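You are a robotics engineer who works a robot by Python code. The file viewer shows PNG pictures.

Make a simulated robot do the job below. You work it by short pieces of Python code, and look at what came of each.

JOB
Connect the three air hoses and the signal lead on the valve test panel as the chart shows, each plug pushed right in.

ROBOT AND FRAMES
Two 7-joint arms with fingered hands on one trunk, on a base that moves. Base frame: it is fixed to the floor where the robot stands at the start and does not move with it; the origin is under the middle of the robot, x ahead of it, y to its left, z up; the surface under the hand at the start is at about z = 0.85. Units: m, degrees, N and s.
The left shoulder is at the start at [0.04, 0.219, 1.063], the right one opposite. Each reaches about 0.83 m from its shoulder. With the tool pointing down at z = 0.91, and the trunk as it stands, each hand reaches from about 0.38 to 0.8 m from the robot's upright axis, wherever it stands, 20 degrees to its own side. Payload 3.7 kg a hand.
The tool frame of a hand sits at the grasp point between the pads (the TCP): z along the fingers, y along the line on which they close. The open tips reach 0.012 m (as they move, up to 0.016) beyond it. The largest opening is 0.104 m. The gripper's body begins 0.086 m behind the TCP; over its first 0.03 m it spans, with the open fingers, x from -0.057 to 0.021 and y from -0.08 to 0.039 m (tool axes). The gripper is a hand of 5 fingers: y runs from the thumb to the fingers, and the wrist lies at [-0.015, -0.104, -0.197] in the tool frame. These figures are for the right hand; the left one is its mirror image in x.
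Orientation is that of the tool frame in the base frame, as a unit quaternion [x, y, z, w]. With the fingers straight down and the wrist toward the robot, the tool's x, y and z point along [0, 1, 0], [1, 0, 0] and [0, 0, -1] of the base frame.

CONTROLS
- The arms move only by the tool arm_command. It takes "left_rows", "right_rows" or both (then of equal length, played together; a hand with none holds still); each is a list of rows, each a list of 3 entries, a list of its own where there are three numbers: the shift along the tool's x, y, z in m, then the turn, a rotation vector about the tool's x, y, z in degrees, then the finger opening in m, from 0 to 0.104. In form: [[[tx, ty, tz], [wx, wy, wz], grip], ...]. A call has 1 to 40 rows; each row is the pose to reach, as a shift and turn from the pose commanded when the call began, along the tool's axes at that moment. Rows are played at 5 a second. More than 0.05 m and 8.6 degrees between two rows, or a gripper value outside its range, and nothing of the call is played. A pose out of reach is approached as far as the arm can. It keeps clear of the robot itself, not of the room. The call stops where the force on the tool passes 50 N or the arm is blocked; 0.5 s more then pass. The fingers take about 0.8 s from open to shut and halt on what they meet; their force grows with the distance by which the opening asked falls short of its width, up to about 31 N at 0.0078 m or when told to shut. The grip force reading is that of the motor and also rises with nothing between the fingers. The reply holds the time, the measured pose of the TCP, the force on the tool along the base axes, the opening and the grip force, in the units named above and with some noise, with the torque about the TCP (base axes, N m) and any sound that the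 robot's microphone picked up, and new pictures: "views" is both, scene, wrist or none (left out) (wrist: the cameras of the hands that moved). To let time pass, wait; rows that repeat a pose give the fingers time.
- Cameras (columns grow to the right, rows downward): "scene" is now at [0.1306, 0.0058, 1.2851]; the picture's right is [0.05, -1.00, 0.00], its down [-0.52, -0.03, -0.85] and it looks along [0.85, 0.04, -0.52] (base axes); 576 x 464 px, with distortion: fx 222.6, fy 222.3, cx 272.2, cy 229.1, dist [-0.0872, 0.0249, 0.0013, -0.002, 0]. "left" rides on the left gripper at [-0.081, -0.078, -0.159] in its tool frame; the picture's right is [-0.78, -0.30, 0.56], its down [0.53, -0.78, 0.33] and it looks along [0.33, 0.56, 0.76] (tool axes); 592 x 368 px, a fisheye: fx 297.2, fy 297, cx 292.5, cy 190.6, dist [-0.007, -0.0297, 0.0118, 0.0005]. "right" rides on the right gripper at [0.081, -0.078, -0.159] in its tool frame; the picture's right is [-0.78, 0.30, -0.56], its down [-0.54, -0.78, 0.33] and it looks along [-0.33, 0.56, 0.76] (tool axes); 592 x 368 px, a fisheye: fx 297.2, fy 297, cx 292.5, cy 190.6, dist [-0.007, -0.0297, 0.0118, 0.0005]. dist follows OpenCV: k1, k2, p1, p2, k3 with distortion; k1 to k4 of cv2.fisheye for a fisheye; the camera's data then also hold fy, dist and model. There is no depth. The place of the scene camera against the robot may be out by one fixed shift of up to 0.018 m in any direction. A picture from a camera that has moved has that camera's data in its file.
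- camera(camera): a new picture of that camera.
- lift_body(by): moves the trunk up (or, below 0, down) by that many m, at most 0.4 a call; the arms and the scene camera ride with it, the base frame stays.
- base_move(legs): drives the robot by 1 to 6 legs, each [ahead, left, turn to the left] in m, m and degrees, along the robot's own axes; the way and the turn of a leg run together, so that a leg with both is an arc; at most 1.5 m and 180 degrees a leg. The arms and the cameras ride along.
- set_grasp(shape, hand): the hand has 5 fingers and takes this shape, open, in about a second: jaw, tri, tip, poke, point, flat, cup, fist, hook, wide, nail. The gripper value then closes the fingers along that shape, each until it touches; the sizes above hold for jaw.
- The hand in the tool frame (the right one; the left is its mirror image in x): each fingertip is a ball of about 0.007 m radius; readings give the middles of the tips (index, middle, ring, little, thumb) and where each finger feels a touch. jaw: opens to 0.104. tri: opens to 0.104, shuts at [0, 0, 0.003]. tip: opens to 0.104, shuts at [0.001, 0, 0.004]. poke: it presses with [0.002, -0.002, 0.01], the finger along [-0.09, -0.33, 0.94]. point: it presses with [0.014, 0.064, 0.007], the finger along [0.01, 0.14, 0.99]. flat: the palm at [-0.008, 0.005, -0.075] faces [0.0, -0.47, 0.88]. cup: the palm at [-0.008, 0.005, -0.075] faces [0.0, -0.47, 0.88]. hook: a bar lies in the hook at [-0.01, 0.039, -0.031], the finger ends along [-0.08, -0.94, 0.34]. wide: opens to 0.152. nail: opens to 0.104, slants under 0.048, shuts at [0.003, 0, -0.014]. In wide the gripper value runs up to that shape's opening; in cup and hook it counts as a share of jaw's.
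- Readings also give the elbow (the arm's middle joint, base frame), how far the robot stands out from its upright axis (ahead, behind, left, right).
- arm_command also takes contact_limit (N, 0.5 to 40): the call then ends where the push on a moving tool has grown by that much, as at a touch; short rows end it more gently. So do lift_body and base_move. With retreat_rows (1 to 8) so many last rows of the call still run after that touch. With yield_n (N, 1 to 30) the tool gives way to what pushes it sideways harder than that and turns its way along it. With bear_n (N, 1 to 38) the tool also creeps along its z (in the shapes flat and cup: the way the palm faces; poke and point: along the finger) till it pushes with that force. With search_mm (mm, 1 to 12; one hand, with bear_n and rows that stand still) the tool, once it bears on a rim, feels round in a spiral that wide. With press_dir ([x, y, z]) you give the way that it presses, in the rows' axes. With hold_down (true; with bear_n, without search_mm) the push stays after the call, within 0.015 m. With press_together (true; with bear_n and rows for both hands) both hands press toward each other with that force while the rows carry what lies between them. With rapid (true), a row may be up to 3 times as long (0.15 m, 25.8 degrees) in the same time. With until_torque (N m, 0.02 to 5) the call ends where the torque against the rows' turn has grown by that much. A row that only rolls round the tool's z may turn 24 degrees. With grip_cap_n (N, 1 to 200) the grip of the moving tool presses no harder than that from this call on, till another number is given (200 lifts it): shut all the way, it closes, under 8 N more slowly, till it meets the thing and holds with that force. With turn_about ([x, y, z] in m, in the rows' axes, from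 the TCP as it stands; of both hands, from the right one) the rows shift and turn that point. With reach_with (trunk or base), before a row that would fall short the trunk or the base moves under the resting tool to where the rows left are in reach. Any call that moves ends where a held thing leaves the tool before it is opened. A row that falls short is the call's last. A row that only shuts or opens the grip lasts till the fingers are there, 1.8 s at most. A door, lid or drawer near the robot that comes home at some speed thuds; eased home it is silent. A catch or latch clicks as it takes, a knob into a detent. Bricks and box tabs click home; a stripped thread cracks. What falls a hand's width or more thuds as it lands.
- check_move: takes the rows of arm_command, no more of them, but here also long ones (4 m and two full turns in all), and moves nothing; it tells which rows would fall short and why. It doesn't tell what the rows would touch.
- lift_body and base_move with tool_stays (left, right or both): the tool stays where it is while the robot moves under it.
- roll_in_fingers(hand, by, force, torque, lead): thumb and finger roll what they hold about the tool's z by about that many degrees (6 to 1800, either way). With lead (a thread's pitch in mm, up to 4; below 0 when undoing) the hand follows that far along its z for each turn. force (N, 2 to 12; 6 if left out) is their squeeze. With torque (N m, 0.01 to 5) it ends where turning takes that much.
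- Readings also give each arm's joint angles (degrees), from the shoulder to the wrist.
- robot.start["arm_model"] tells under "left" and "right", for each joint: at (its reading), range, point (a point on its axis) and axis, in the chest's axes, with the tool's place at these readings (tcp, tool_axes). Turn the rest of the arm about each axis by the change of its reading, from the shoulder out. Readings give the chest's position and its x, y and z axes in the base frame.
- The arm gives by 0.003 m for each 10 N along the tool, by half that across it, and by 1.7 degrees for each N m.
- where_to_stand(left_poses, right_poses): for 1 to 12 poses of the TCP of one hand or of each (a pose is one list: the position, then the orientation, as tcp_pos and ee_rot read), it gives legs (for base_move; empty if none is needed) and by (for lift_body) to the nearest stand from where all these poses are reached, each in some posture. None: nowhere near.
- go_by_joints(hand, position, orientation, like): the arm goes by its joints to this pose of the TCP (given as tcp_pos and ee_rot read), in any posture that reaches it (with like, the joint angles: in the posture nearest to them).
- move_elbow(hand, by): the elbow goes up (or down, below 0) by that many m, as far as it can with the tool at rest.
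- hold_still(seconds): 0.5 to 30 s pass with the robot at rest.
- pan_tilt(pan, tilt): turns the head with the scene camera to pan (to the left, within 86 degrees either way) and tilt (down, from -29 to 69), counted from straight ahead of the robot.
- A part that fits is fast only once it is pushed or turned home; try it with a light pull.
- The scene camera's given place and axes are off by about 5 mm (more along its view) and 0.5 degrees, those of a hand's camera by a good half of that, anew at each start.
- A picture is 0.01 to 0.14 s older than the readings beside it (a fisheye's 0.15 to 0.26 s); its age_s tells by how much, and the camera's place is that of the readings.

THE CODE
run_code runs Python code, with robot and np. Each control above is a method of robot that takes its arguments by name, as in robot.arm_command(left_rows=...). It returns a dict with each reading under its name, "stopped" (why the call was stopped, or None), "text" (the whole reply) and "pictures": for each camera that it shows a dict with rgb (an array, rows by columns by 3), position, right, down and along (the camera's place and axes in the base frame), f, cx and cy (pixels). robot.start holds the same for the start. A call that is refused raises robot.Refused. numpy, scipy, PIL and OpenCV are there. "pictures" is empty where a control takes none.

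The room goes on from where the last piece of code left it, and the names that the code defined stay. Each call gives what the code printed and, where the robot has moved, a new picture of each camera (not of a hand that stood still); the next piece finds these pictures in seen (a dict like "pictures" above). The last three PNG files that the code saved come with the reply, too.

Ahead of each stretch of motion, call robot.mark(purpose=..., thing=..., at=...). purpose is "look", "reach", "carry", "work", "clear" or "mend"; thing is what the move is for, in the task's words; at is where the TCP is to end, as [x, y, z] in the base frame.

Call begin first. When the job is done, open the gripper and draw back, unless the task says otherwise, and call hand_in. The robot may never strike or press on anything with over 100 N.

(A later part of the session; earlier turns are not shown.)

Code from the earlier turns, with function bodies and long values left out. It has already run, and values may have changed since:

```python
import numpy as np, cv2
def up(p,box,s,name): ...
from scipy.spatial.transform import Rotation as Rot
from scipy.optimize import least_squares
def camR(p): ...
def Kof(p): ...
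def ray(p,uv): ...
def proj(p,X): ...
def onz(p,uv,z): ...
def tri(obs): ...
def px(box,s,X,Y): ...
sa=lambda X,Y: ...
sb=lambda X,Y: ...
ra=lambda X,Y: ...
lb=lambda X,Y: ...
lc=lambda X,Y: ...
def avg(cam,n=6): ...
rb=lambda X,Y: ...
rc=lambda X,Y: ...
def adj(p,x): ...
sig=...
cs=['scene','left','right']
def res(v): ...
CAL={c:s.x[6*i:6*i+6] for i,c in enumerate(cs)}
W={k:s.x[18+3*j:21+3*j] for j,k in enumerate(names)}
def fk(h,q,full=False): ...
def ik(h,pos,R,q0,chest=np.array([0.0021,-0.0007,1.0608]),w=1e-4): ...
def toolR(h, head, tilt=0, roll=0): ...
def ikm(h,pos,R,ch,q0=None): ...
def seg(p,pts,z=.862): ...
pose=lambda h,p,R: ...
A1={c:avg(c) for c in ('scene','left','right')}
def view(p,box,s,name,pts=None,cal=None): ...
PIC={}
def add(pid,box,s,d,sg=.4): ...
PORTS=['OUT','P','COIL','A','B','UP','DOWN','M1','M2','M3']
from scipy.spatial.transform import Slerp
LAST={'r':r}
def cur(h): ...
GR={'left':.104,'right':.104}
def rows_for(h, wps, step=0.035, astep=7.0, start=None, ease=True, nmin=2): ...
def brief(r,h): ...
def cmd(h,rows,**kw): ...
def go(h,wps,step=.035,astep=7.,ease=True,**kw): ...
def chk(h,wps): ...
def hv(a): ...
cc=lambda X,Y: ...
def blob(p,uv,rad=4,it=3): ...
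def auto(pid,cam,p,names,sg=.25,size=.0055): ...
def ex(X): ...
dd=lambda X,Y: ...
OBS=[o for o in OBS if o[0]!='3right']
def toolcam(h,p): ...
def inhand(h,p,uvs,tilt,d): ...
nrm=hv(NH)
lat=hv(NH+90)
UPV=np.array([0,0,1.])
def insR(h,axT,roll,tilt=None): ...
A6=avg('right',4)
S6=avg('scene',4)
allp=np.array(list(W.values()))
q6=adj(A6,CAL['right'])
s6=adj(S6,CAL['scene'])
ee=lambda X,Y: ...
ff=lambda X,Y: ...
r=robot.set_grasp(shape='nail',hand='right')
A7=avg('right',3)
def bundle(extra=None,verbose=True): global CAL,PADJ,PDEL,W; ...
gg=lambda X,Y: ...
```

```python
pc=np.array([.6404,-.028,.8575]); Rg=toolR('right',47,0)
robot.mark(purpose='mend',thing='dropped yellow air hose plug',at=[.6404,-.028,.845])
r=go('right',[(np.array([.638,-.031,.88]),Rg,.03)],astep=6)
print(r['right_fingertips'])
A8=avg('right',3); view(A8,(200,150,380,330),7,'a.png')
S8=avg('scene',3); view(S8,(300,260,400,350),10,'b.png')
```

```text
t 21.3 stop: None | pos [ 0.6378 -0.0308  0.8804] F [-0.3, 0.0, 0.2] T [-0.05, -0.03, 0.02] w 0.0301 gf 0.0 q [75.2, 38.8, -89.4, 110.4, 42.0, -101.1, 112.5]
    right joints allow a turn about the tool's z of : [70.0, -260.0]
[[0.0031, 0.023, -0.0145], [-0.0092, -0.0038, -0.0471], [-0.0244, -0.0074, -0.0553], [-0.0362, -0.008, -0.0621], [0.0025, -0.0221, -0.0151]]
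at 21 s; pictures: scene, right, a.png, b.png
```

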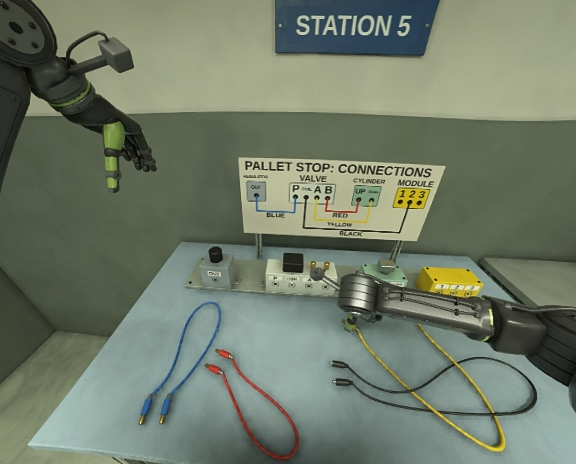

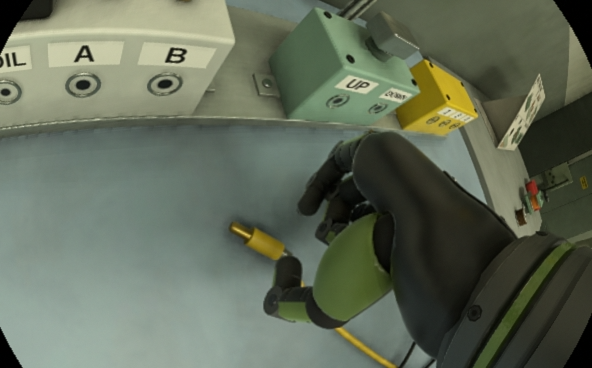

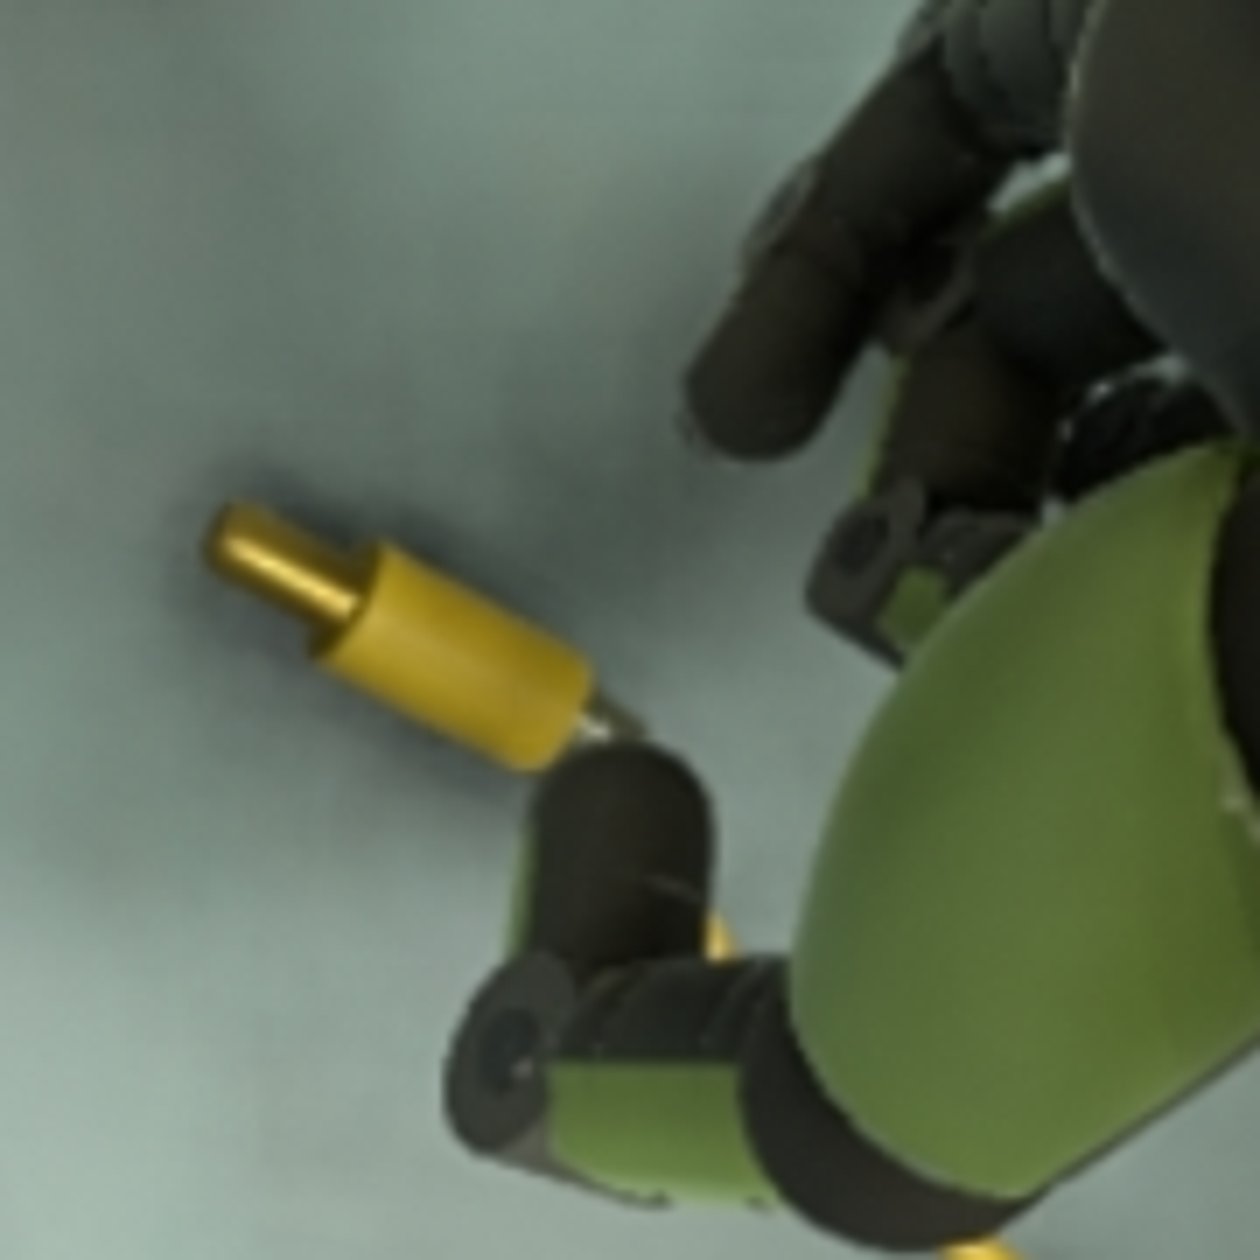

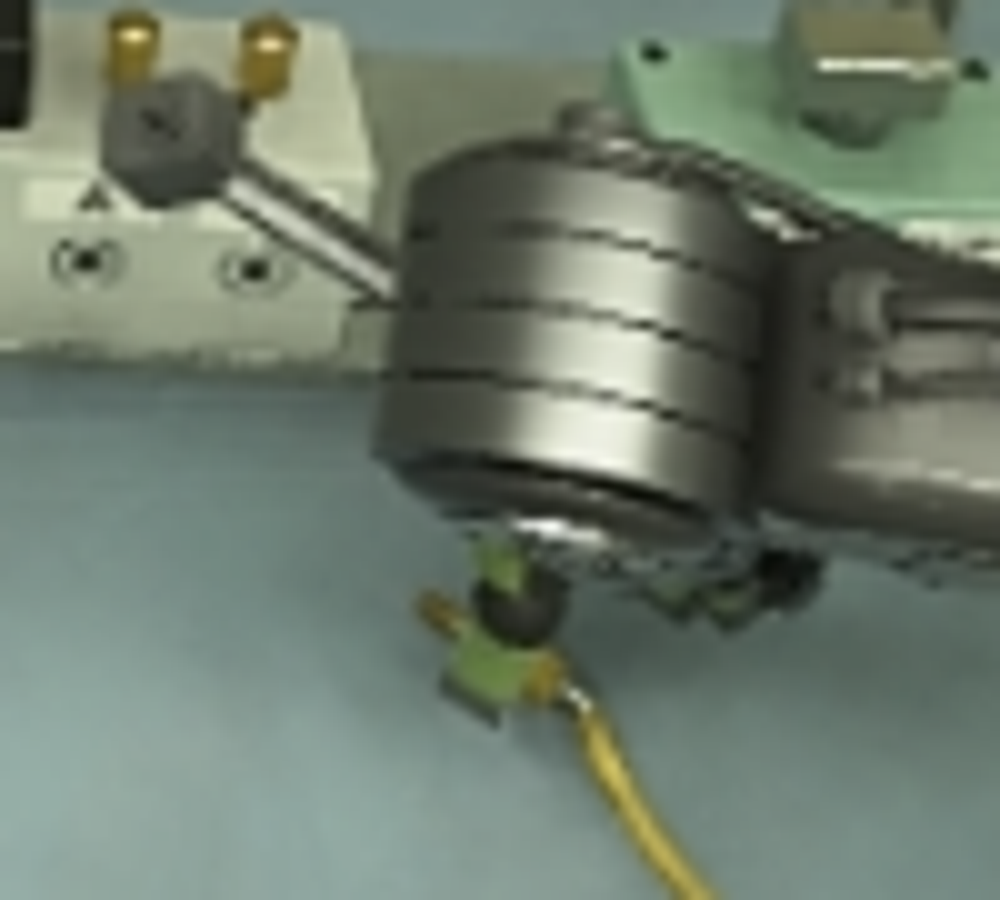

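```python
def pnp(cam,p,obs,verbose=True):
    # refine one picture's pose on known panel points
    psig=np.r_[[.001]*3,[np.radians(.2)]*3]; X=np.array([W[k] for k in obs]); U=np.array(list(obs.values()))
    f=lambda v:np.r_[v/psig,((proj(adj(p,CAL[cam]+v),X)-U)/.3).ravel()]
    s=least_squares(f,np.zeros(6),x_scale=psig,loss='soft_l1',f_scale=2)
    if verbose: print('pnp',np.round(s.x[:3]*1000,1),np.round(np.degrees(s.x[3:]),2),'rms px',round(.3*np.sqrt(np.mean(s.fun[6:]**2)),2))
    return adj(p,CAL[cam]+s.x)
def find(cam,p,names,size=.0055):
    q=adj(p,CAL[cam]); o={}
    for k in names:
        u0=proj(q,W[k])[0]; d=np.linalg.norm(W[k]-q['position']); u=blob(p,u0,max(2.5,size*p['f']/d),5)
        if u is not None: o[k]=u; print(k,np.round(u-u0,1),end='; ')
    print(); return o
o8=find('right',A8,['COIL','A','B','UP','DOWN','sc1','sc2','sc3'])
q8=pnp('right',A8,o8)
hh=lambda X,Y:px((200,150),7,X,Y)
for q in (q8,adj(A8,CAL['right'])): seg(q,[hh(220,528),hh(348,598),hh(561,720)],.8575)
```

```text
A [1.3 1.6]; B [2.1 1.6]; UP [1.1 0.9]; DOWN [0.5 1.3]; sc1 [2.  1.6]; sc2 [1.6 1.2]; sc3 [1.5 1.1]; 
pnp [-1.3 -1.2 -0.3] [-0.04  0.02 -0.03] rms px 0.27
[array([ 0.6591, -0.0077,  0.8575]), array([ 0.6494, -0.0191,  0.8575]), array([ 0.6313, -0.0387,  0.8575])] [np.float64(15.0), np.float64(26.7)] 48.1
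[array([ 0.6578, -0.0087,  0.8575]), array([ 0.6481, -0.02  ,  0.8575]), array([ 0.63  , -0.0397,  0.8575])] [np.float64(15.0), np.float64(26.7)] 48.1
at 21 s; pictures: none, as the robot has not moved
```

```python
Rg=toolR('right',48,0); tg=np.array([.639,-.030,0])-.003*hv(48)
r=go('right',[(tg+[0,0,.862],Rg,.026),(tg+[0,0,.838],Rg,.026)],step=.008,contact_limit=3,ease=False)
print(r['right_fingertips'])
```

```text
t 23.8 stop: stopped in row 6 (right hand): the force on the tool changed by as much as was asked; the commanded pose now lies on the row's line, as far along as the tool got | pos [ 0.6366 -0.0327  0.843 ] F [-0.1, -1.0, 2.0] T [-0.03, 0.01, 0.04] w 0.0264 gf 0.0 q [72.0, 38.4, -92.3, 107.9, 38.5, -96.9, 113.5]
    right_touch : [[0.0063, 0.0158, -0.0066], None, None, None, None]
    right joints allow a turn about the tool's z of : [80.0, -90.0]
    stopped in row 6 (right hand) : the force on the tool changed by as much as was asked; the commanded pose now lies on the row's line, as far along as the tool got
[[0.002, 0.0203, -0.014], [-0.0092, -0.0038, -0.0471], [-0.0244, -0.0074, -0.0553], [-0.0352, -0.0086, -0.0607], [0.0036, -0.0214, -0.0146]]
at 24 s; pictures: scene, right
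```

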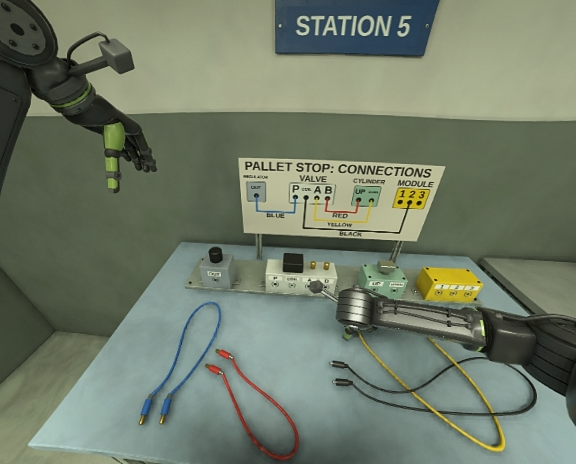

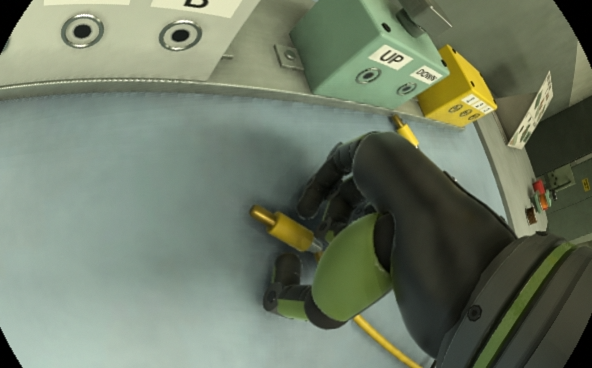

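```python
r=cmd('right',[[[0,0,0],[0,0,0],0.0]],grip_cap_n=15)
print(r['right_fingertips'])
A9=avg('right',3); view(A9,(220,170,360,320),8,'a.png')
```

```text
t 25.3 stop: None | pos [ 0.6367 -0.0336  0.8429] F [0.2, -0.2, 1.3] T [0.02, -0.01, -0.02] w 0.009 gf 14.5 q [71.9, 38.6, -92.4, 108.1, 38.5, -96.9, 113.5]
    left_mean force : [-0.37, -0.11, -0.13]
    right_mean force : [0.22, -0.67, 1.87]
    right_touch : [[0.0051, 0.0063, -0.0133], None, None, None, [0.0035, -0.0086, -0.0154]]
    right joints allow a turn about the tool's z of : [80.0, -90.0]
[[0.0055, 0.0102, -0.0143], [-0.009, -0.0043, -0.0521], [-0.025, -0.0064, -0.0602], [-0.0361, -0.0074, -0.0659], [0.0029, -0.0132, -0.0158]]
at 25 s; pictures: scene, right, a.png
```

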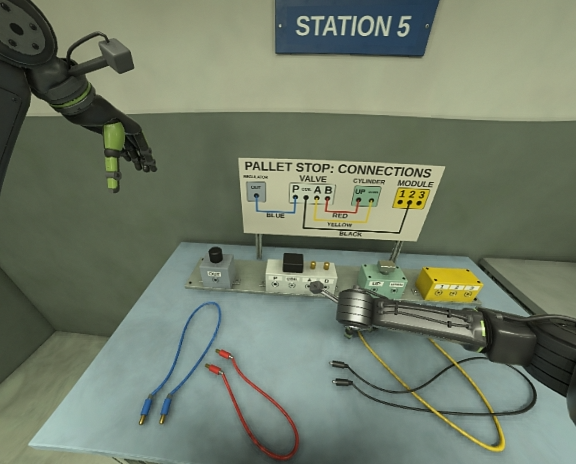

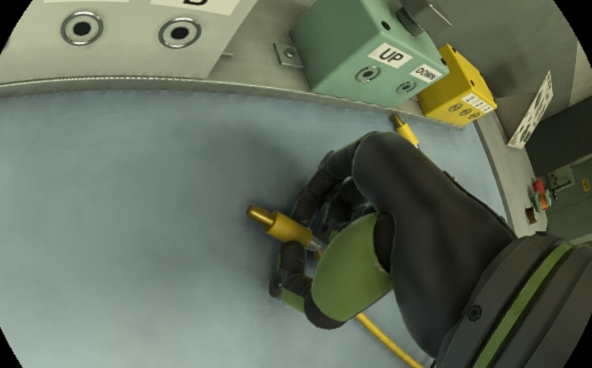

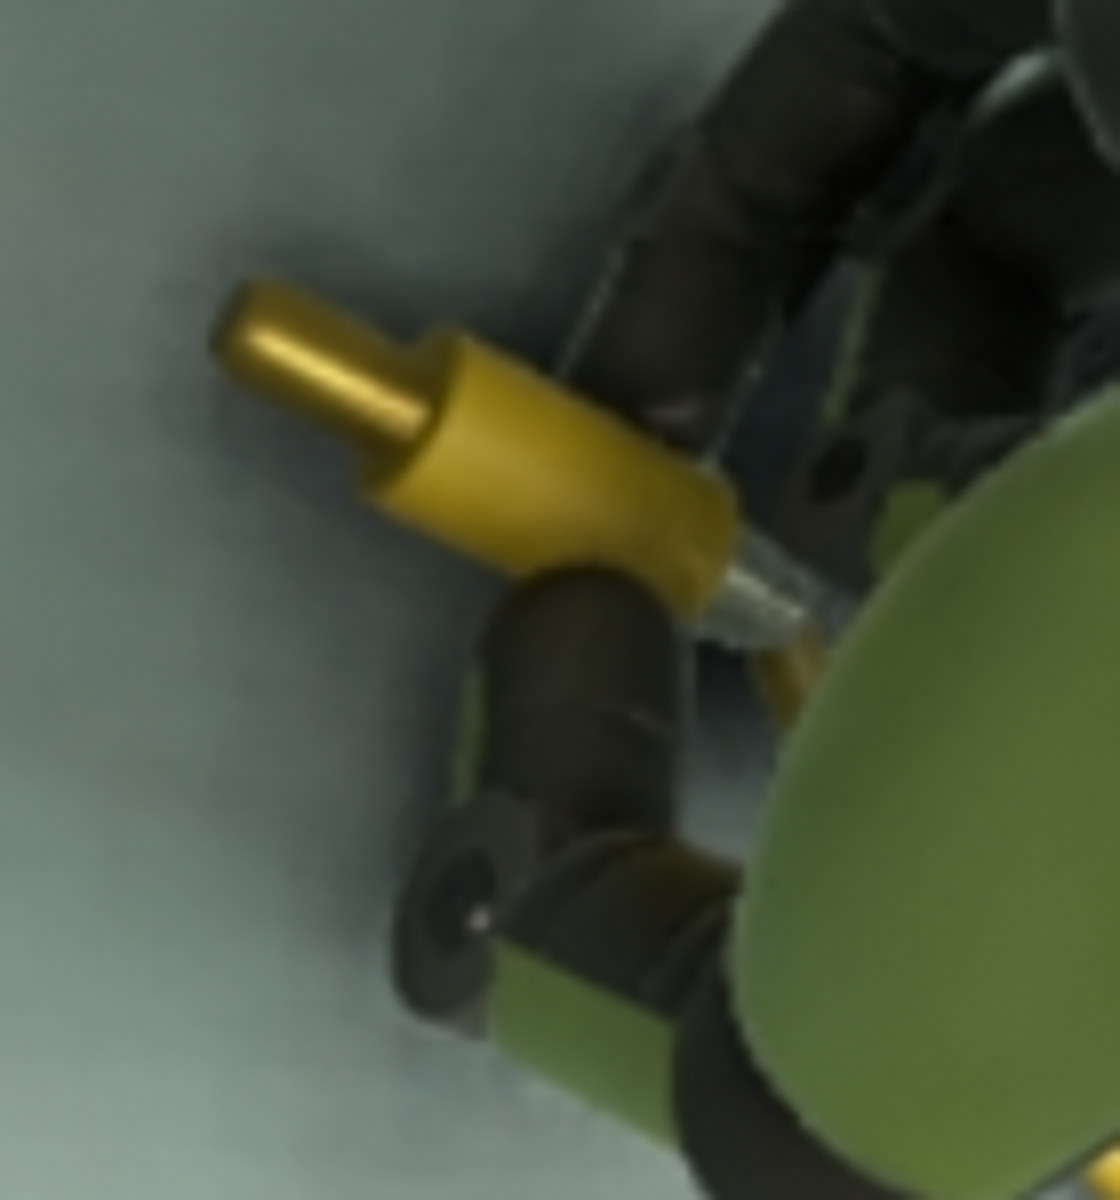

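```python
ii=lambda X,Y:px((220,170),8,X,Y)
X=inhand('right',A9,[ii(234,314),ii(412,410),ii(705,563)],0,-.0146); a=X[0]-X[-1]; print(X,a/np.linalg.norm(a),np.linalg.norm(np.diff(X,axis=0),axis=1))
tipT=X[0]; axT=a/np.linalg.norm(a); TILT=0
Ri=insR('right',axT,20)
pre=W['A']-.085*nrm-Ri@tipT
p,R=cur('right'); sl=Slerp([0,1],Rot.from_matrix([R,Ri]))
wps=[(p+[0,0.002,.022],R,0),(np.array([.628,.02,.893]),sl(.5).as_matrix(),0),(pre,Ri,0)]
print(pre); chk('right',wps+[(pre+.103*nrm,Ri,0)])
```

```text
[[ 0.0359 -0.0021 -0.0146]
 [ 0.0205 -0.0011 -0.0146]
 [-0.007   0.0009 -0.0146]] [ 0.9976 -0.0695  0.    ] [0.0154 0.0276]
[0.6234 0.0941 0.888 ]
14 every row is in reach
right fingertips at the last pose, as now bent (base frame): [[0.729, 0.074, 0.898], [0.716, 0.076, 0.938], [0.701, 0.078, 0.947], [0.69, 0.078, 0.953], [0.73, 0.096, 0.907]]
at 25 s; pictures: scene
```

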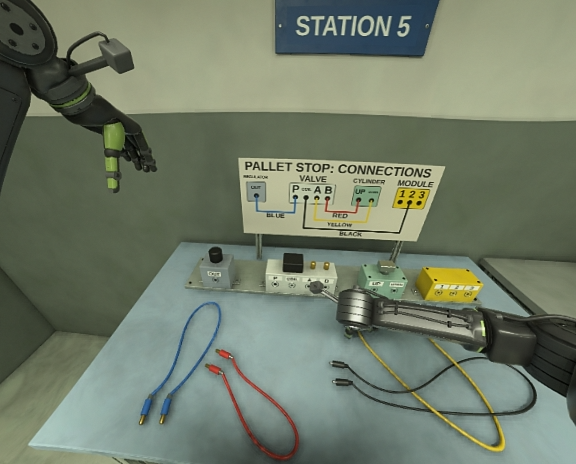

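```python
robot.mark(purpose='carry',thing='yellow air hose plug to valve port A',at=pre.tolist())
r=go('right',wps,step=.02,astep=6)
print(r['right_fingertips'])
A10=avg('right',4); view(A10,(220,170,360,320),8,'a.png')
allp=np.array(list(W.values()))
view(A10,(0,0,400,368),4,'b.png',allp,CAL['right'])
```

```text
t 28.3 stop: None | pos [0.624  0.0951 0.8854] F [0.9, 0.9, -0.5] T [0.0, -0.02, 0.0] w 0.0077 gf 15.2 q [80.7, 18.6, -89.0, 87.9, 78.2, -104.3, 164.9]
    right_touch : [[0.0025, 0.0065, -0.014], None, None, None, [0.0024, -0.0073, -0.0155]]
    right joints allow a turn about the tool's z of : [10.0, -360.0]
[[0.0042, 0.0098, -0.0141], [-0.0087, -0.0035, -0.0596], [-0.0248, -0.0049, -0.0659], [-0.0364, -0.0061, -0.0691], [0.0019, -0.0131, -0.0162]]
at 29 s; pictures: scene, right, a.png, b.png
```

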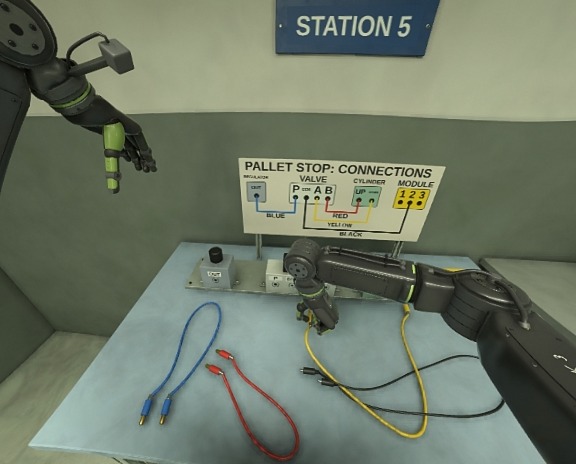

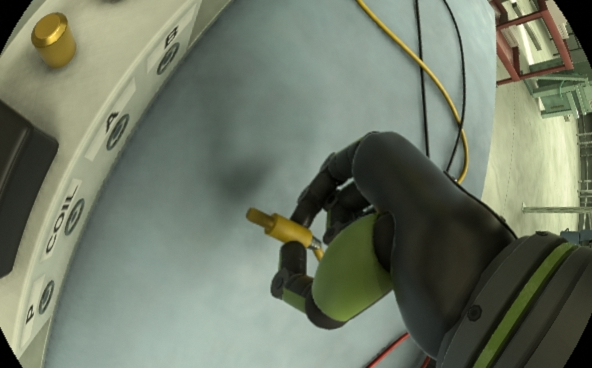

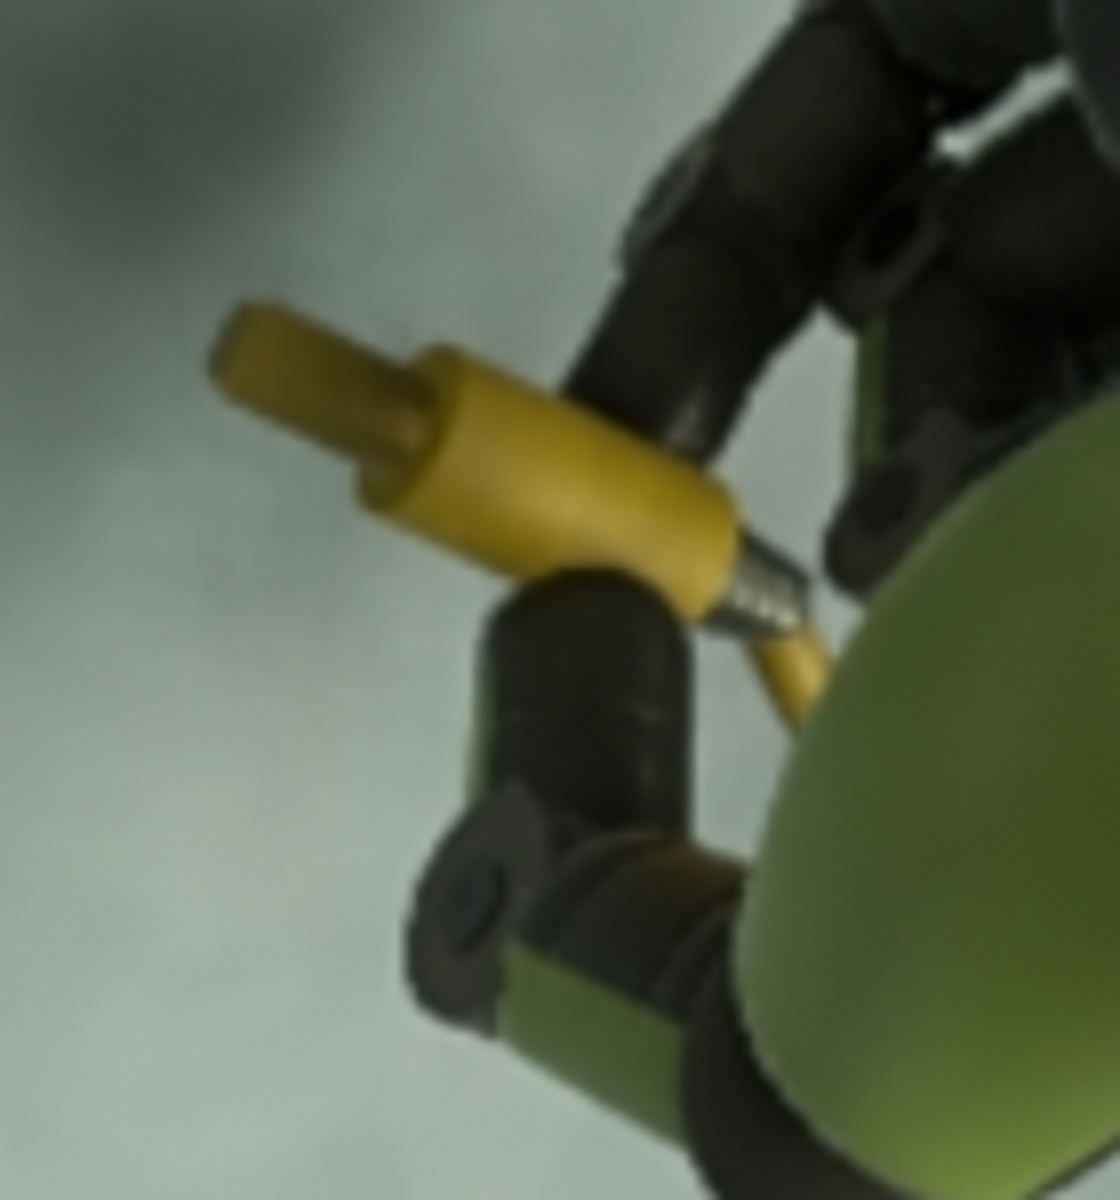

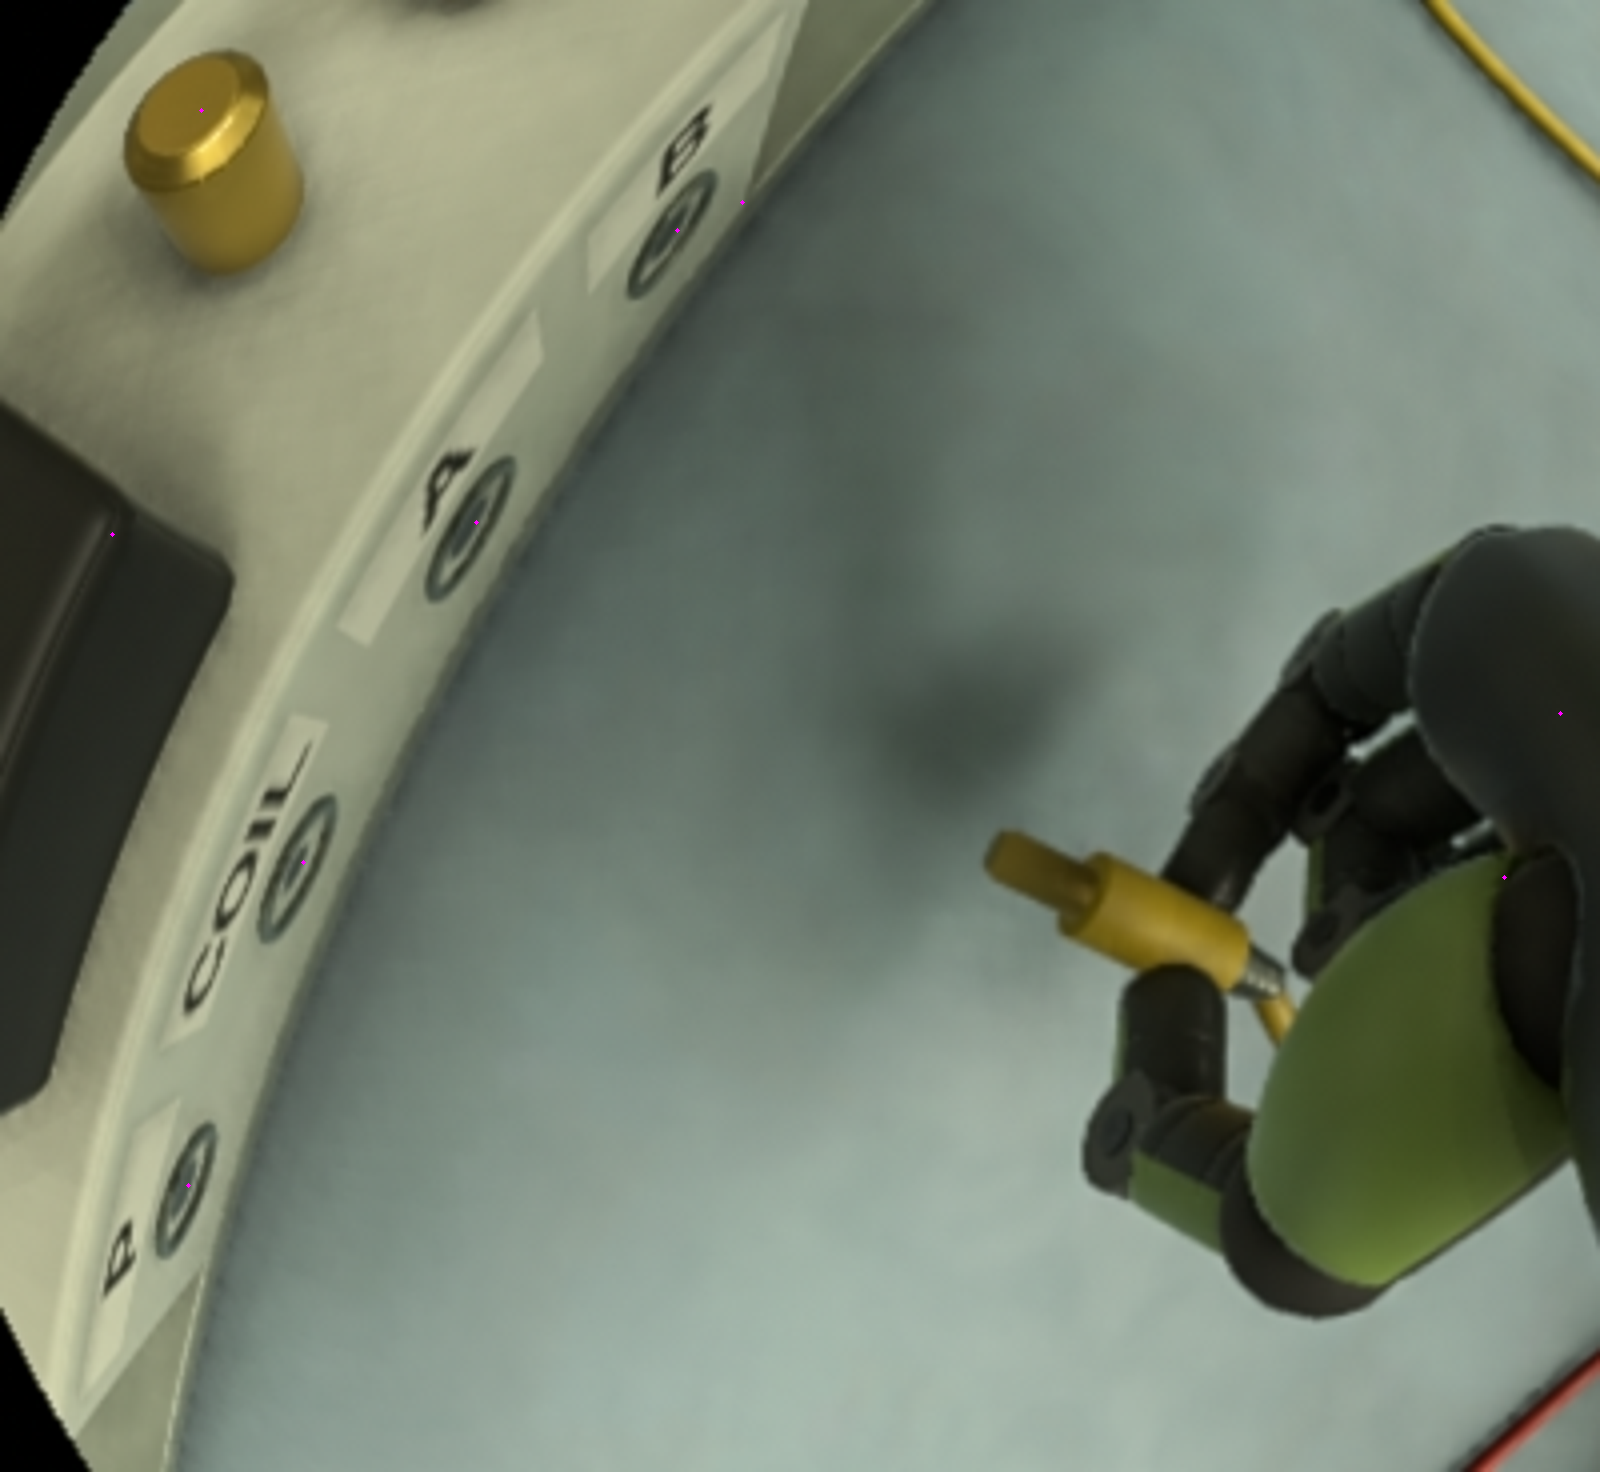

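```python
S10=avg('scene',4)
o10={k:gg(*v) for k,v in dict(B=(672,235),A=(470,529),COIL=(297,869),P=(186,1191)).items()}
q10=pnp('right',A10,o10)
def toworld(h,q,p,XT):
    # tool-frame points -> world, through the camera pose q of picture p
    c=toolcam(h,p); Xc=(np.atleast_2d(XT)-c['position'])@camR(c); return Xc@camR(q).T+q['position']
X=inhand('right',A10,[ii(230,336),ii(404,428),ii(708,565)],0,-.0148); a=X[0]-X[-1]; print(X,a/np.linalg.norm(a),np.linalg.norm(np.diff(X,axis=0),axis=1))
B3=np.array([nrm,lat,UPV])
for q in (q10,adj(A10,CAL['right'])):
    Xw=toworld('right',q,A10,X); a=Xw[0]-Xw[-1]; print(B3@(Xw[0]-W['A']),np.degrees(B3@a/np.linalg.norm(a)))
Xw=toworld('right',q10,A10,X)
view(S10,(285,295,345,345),20,'a.png',Xw,CAL['scene'])
view(A10,(90,20,190,160),10,'b.png')
```

```text
pnp [ 0.5 -0.9  0.3] [0.01 0.02 0.  ] rms px 0.18
[[ 0.0356 -0.0039 -0.0148]
 [ 0.0207 -0.0028 -0.0148]
 [-0.0072  0.0007 -0.0148]] [ 0.9942 -0.1077  0.    ] [0.0149 0.0281]
[-0.085   0.0018 -0.0024] [57.2491  2.2153  0.661 ]
[-0.0849  0.0029 -0.0023] [57.249   2.2117  0.6796]
at 32 s; pictures: a.png, b.png
```

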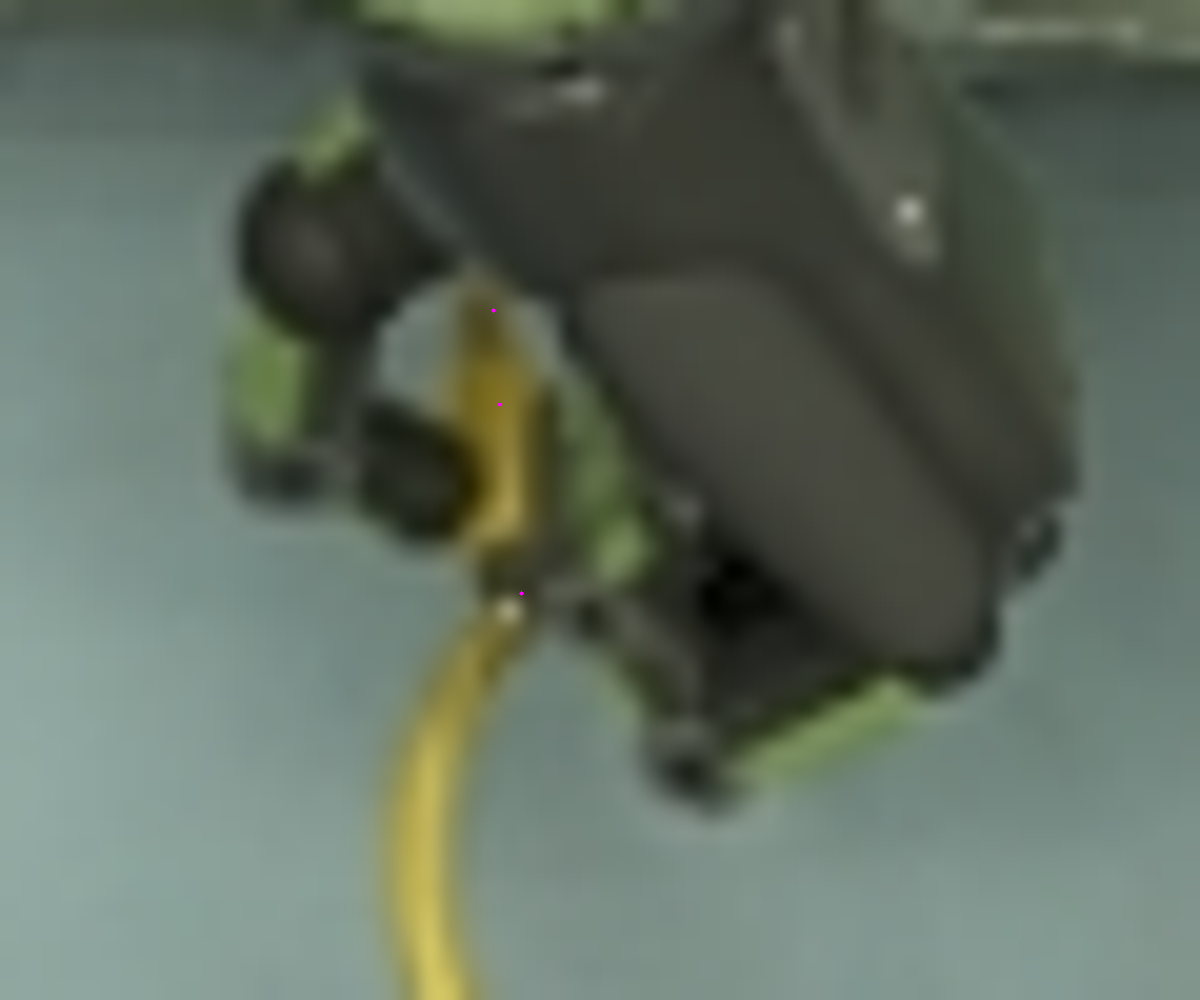

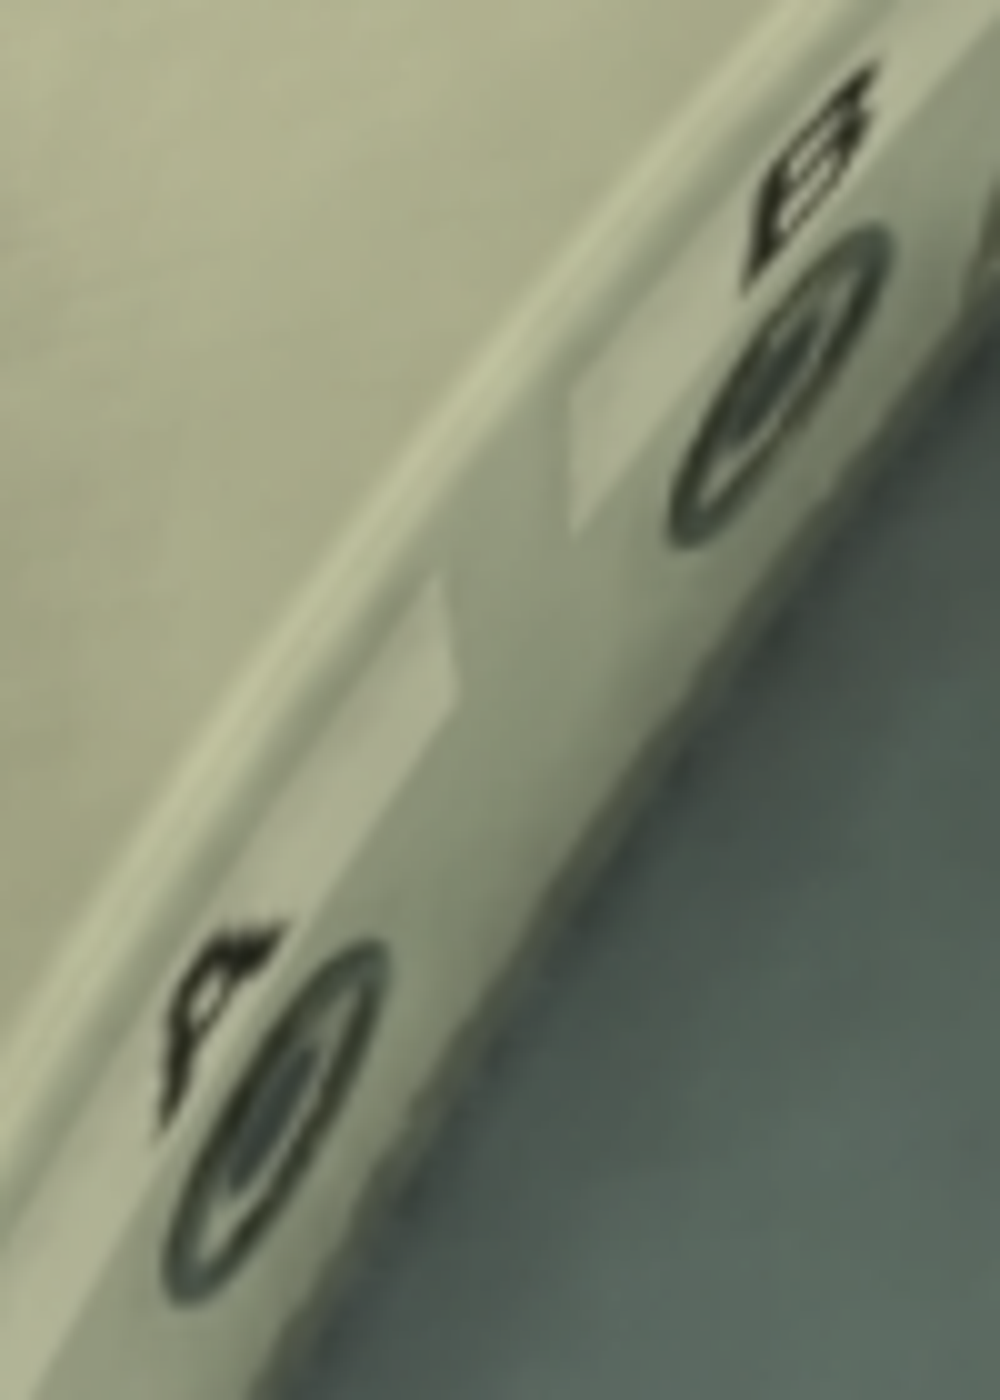

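```python
oS=find('scene',S10,['OUT','P','pl1','pl2','pl4','ch1','ch3'])
qS=pnp('scene',S10,oS)
view(S10,(170,150,490,345),5,'a.png',allp,CAL['scene'])
A11=avg('right',4); view(A11,(220,170,360,320),8,'b.png')
print(S10['position'],S10['along'],A1['scene']['position'],A1['scene']['along'])
jj=lambda X,Y:px((285,295),20,X,Y)
for uv,uv2 in ((jj(480,280),ii(230,336)),(jj(490,375),ii(404,428)),(jj(505,545),ii(708,565))):
    Y,e=tri([(qS,uv),(q10,uv2)]); print(B3@(Y-W['A']),e)
```

```text
OUT [-0.1 -0.1]; P [-0.2 -0.2]; pl1 [-0.1 -0.1]; pl2 [-0.8 -0.4]; pl4 [-3.4  1.3]; ch1 [0.2 0.2]; ch3 [-0.4 -0.1]; 
pnp [-0.6 -0.5 -0.4] [-0.06  0.11 -0.19] rms px 0.76
[0.2817 0.1684 1.3951] [ 0.8511  0.035  -0.5239] [0.2811 0.1676 1.3942] [ 0.8513  0.0353 -0.5235]
[-0.0837  0.0025  0.002 ] [array([0.1, 0. ]), array([-0.1,  0.2])]
[-0.0985  0.002   0.0014] [array([-0.1, -0. ]), array([ 0.1, -0.2])]
[-0.125   0.001   0.0024] [array([ 0.1, -0. ]), array([-0.2,  0.3])]
at 32 s; pictures: a.png, b.png
```

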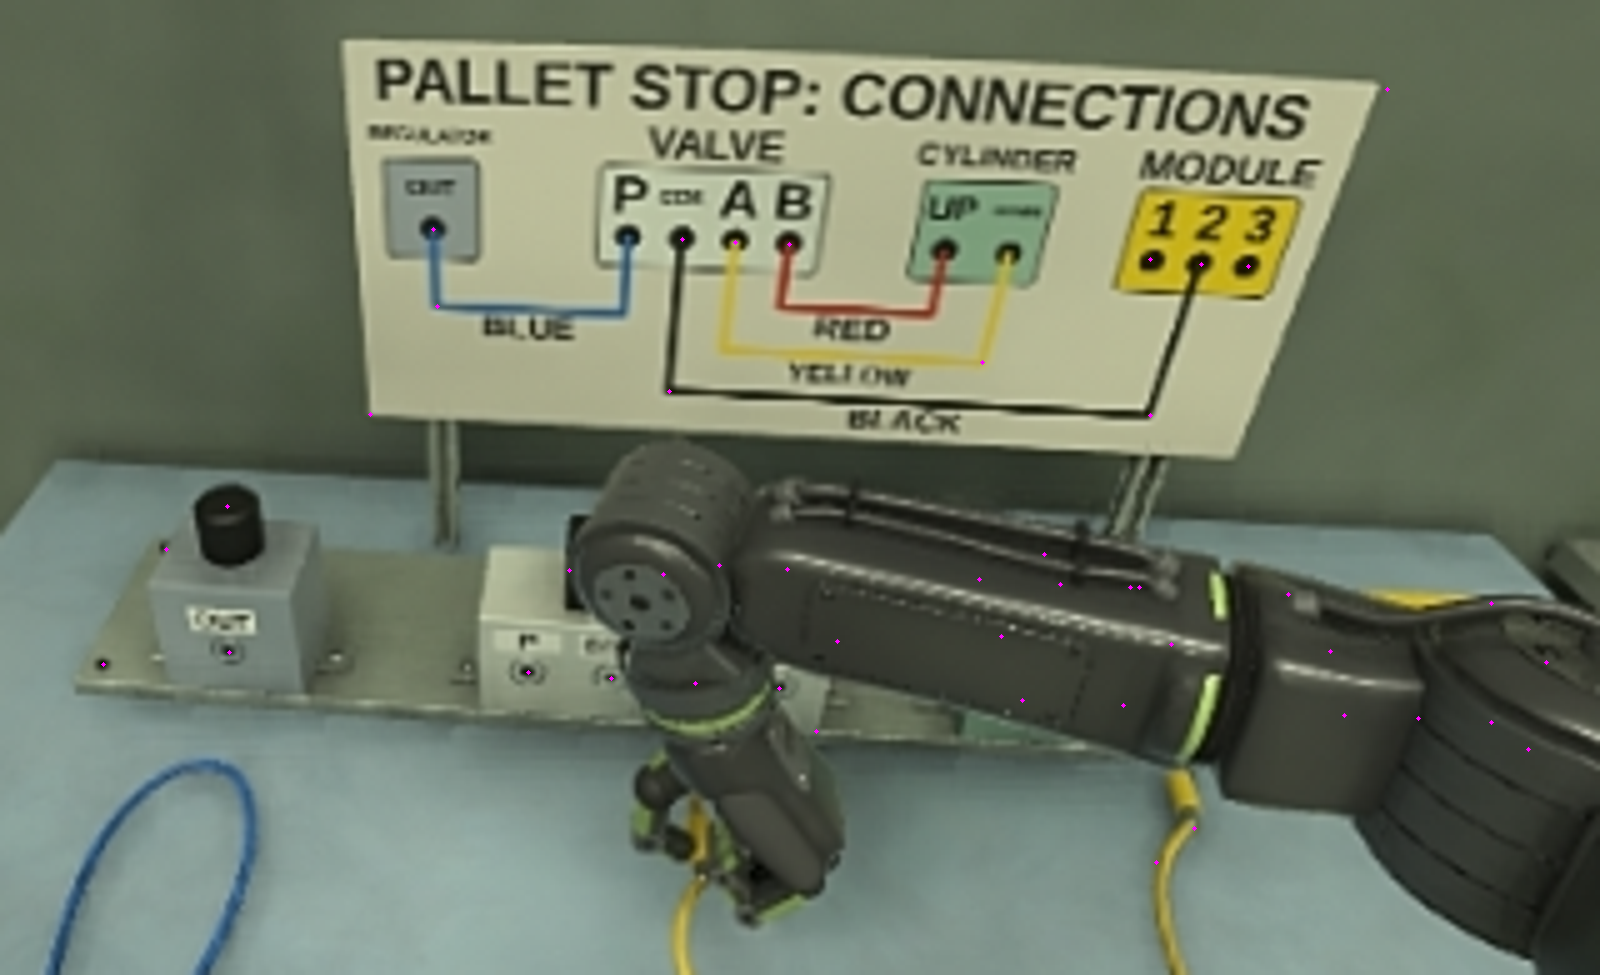

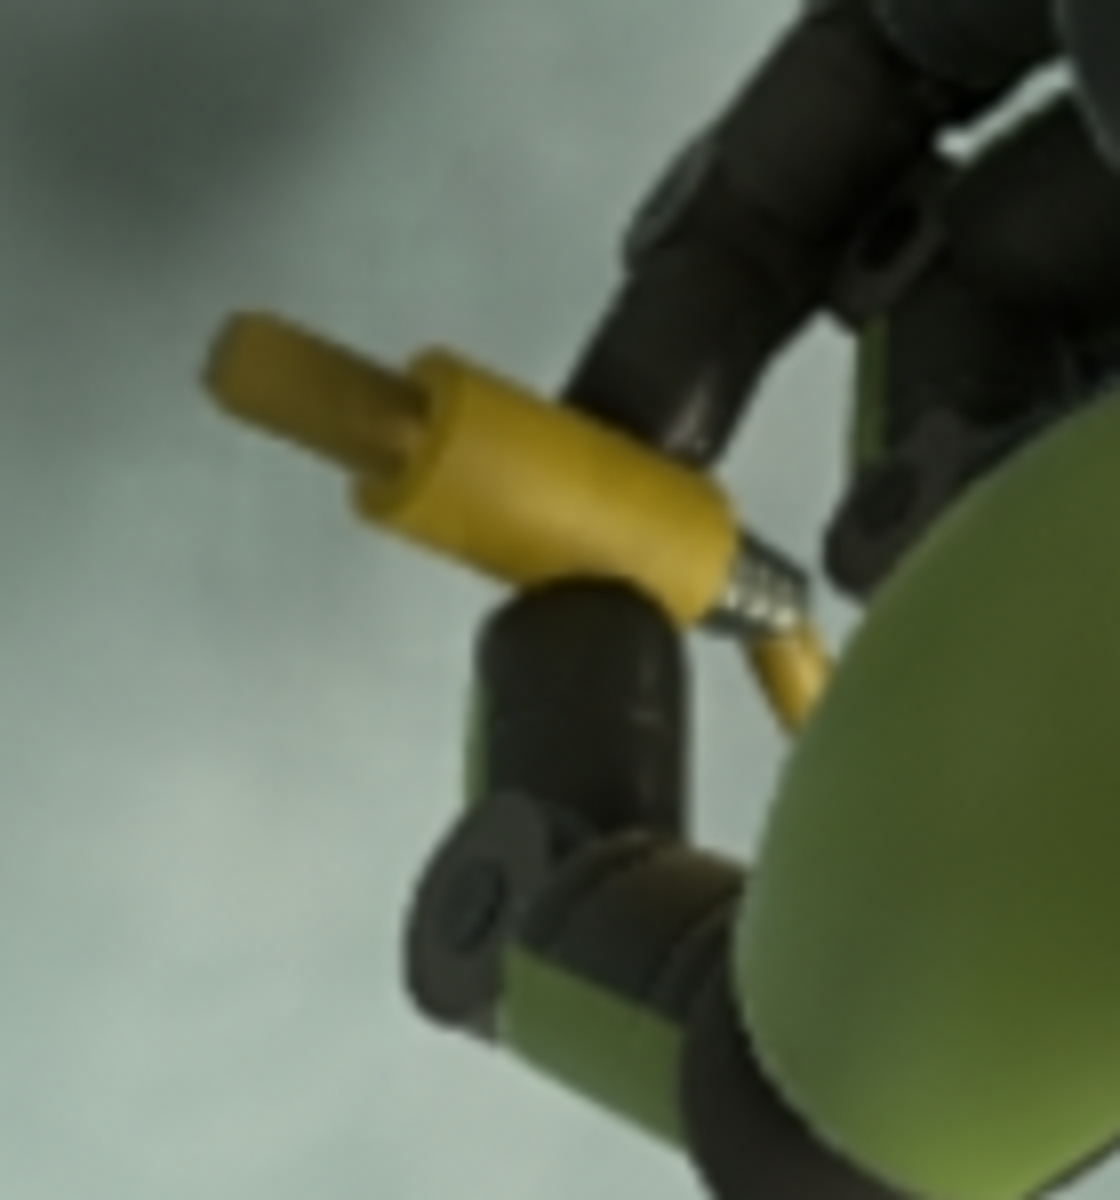

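```python
def align(h,q,p,XT,port,dist,dz=0,dl=0):
    # new TCP pose that puts the held plug on the port's line, its tip dist before the face
    Xw=toworld(h,q,p,XT); a=Xw[0]-Xw[-1]; a/=np.linalg.norm(a); v=np.cross(a,nrm)
    dR=Rot.from_rotvec(v/np.linalg.norm(v)*np.arcsin(np.linalg.norm(v))).as_matrix()
    p0,R0=cur(h); goal=W[port]-dist*nrm+[0,0,dz]+dl*lat
    print('tip now',np.round(1000*B3@(Xw[0]-W[port]),1),'axis',np.round(np.degrees(B3@a)[1:],1))
    return goal-dR@(Xw[0]-p0),dR@R0
X=inhand('right',A11,[ii(221,348),ii(399,434),ii(708,567)],0,-.0148)
pg,Rg=align('right',q10,A10,X,'A',.009)
robot.mark(purpose='work',thing='yellow air hose plug into valve port A',at=(pg+.024*nrm).tolist())
r=go('right',[(pg,Rg,0)],step=.022)
p,R=cur('right'); p_face=p+.009*nrm
r=go('right',[(p+.019*nrm,R,0)],step=.004,ease=False,contact_limit=4,views='wrist')
print('depth',B3@(np.array(r['right_tcp_pos'])-p_face),r['right_fingertips'])
view(r['pictures']['right'],(180,130,380,330),6,'a.png')
```

```text
tip now [-84.7   2.9  -2. ] axis [3.4 1.1]
t 33.2 stop: None | pos [0.6986 0.0914 0.8883] F [0.0, -0.3, -0.3] T [0.0, -0.03, 0.03] w 0.0078 gf 15.3 q [82.9, 11.2, -89.3, 63.9, 78.1, -102.1, 151.3]
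    right_touch : [[0.0031, 0.005, -0.0141], None, None, None, [0.0032, -0.007, -0.0148]]
    right joints allow a turn about the tool's z of : [50.0, -130.0]
t 34.7 stop: stopped in row 5 (right hand): the force on the tool changed by as much as was asked; the commanded pose now lies on the row's line, as far along as the tool got | pos [0.7067 0.0891 0.89  ] F [-2.4, 0.7, 0.6] T [0.01, -0.01, 0.04] w 0.0078 gf 15.0 q [83.0, 9.8, -89.1, 60.1, 77.5, -101.8, 148.8]
    right_touch : [[0.0027, 0.0059, -0.0139], None, None, None, [0.0026, -0.0074, -0.0148]]
    right joints allow a turn about the tool's z of : [40.0, -130.0]
    stopped in row 5 (right hand) : the force on the tool changed by as much as was asked; the commanded pose now lies on the row's line, as far along as the tool got
depth [-0.0008 -0.0019  0.0017] [[0.0042, 0.0098, -0.0141], [-0.0087, -0.0035, -0.0596], [-0.0257, -0.0042, -0.0658], [-0.0364, -0.0061, -0.0691], [0.003, -0.013, -0.015]]
at 35 s; pictures: scene, right, a.png
```

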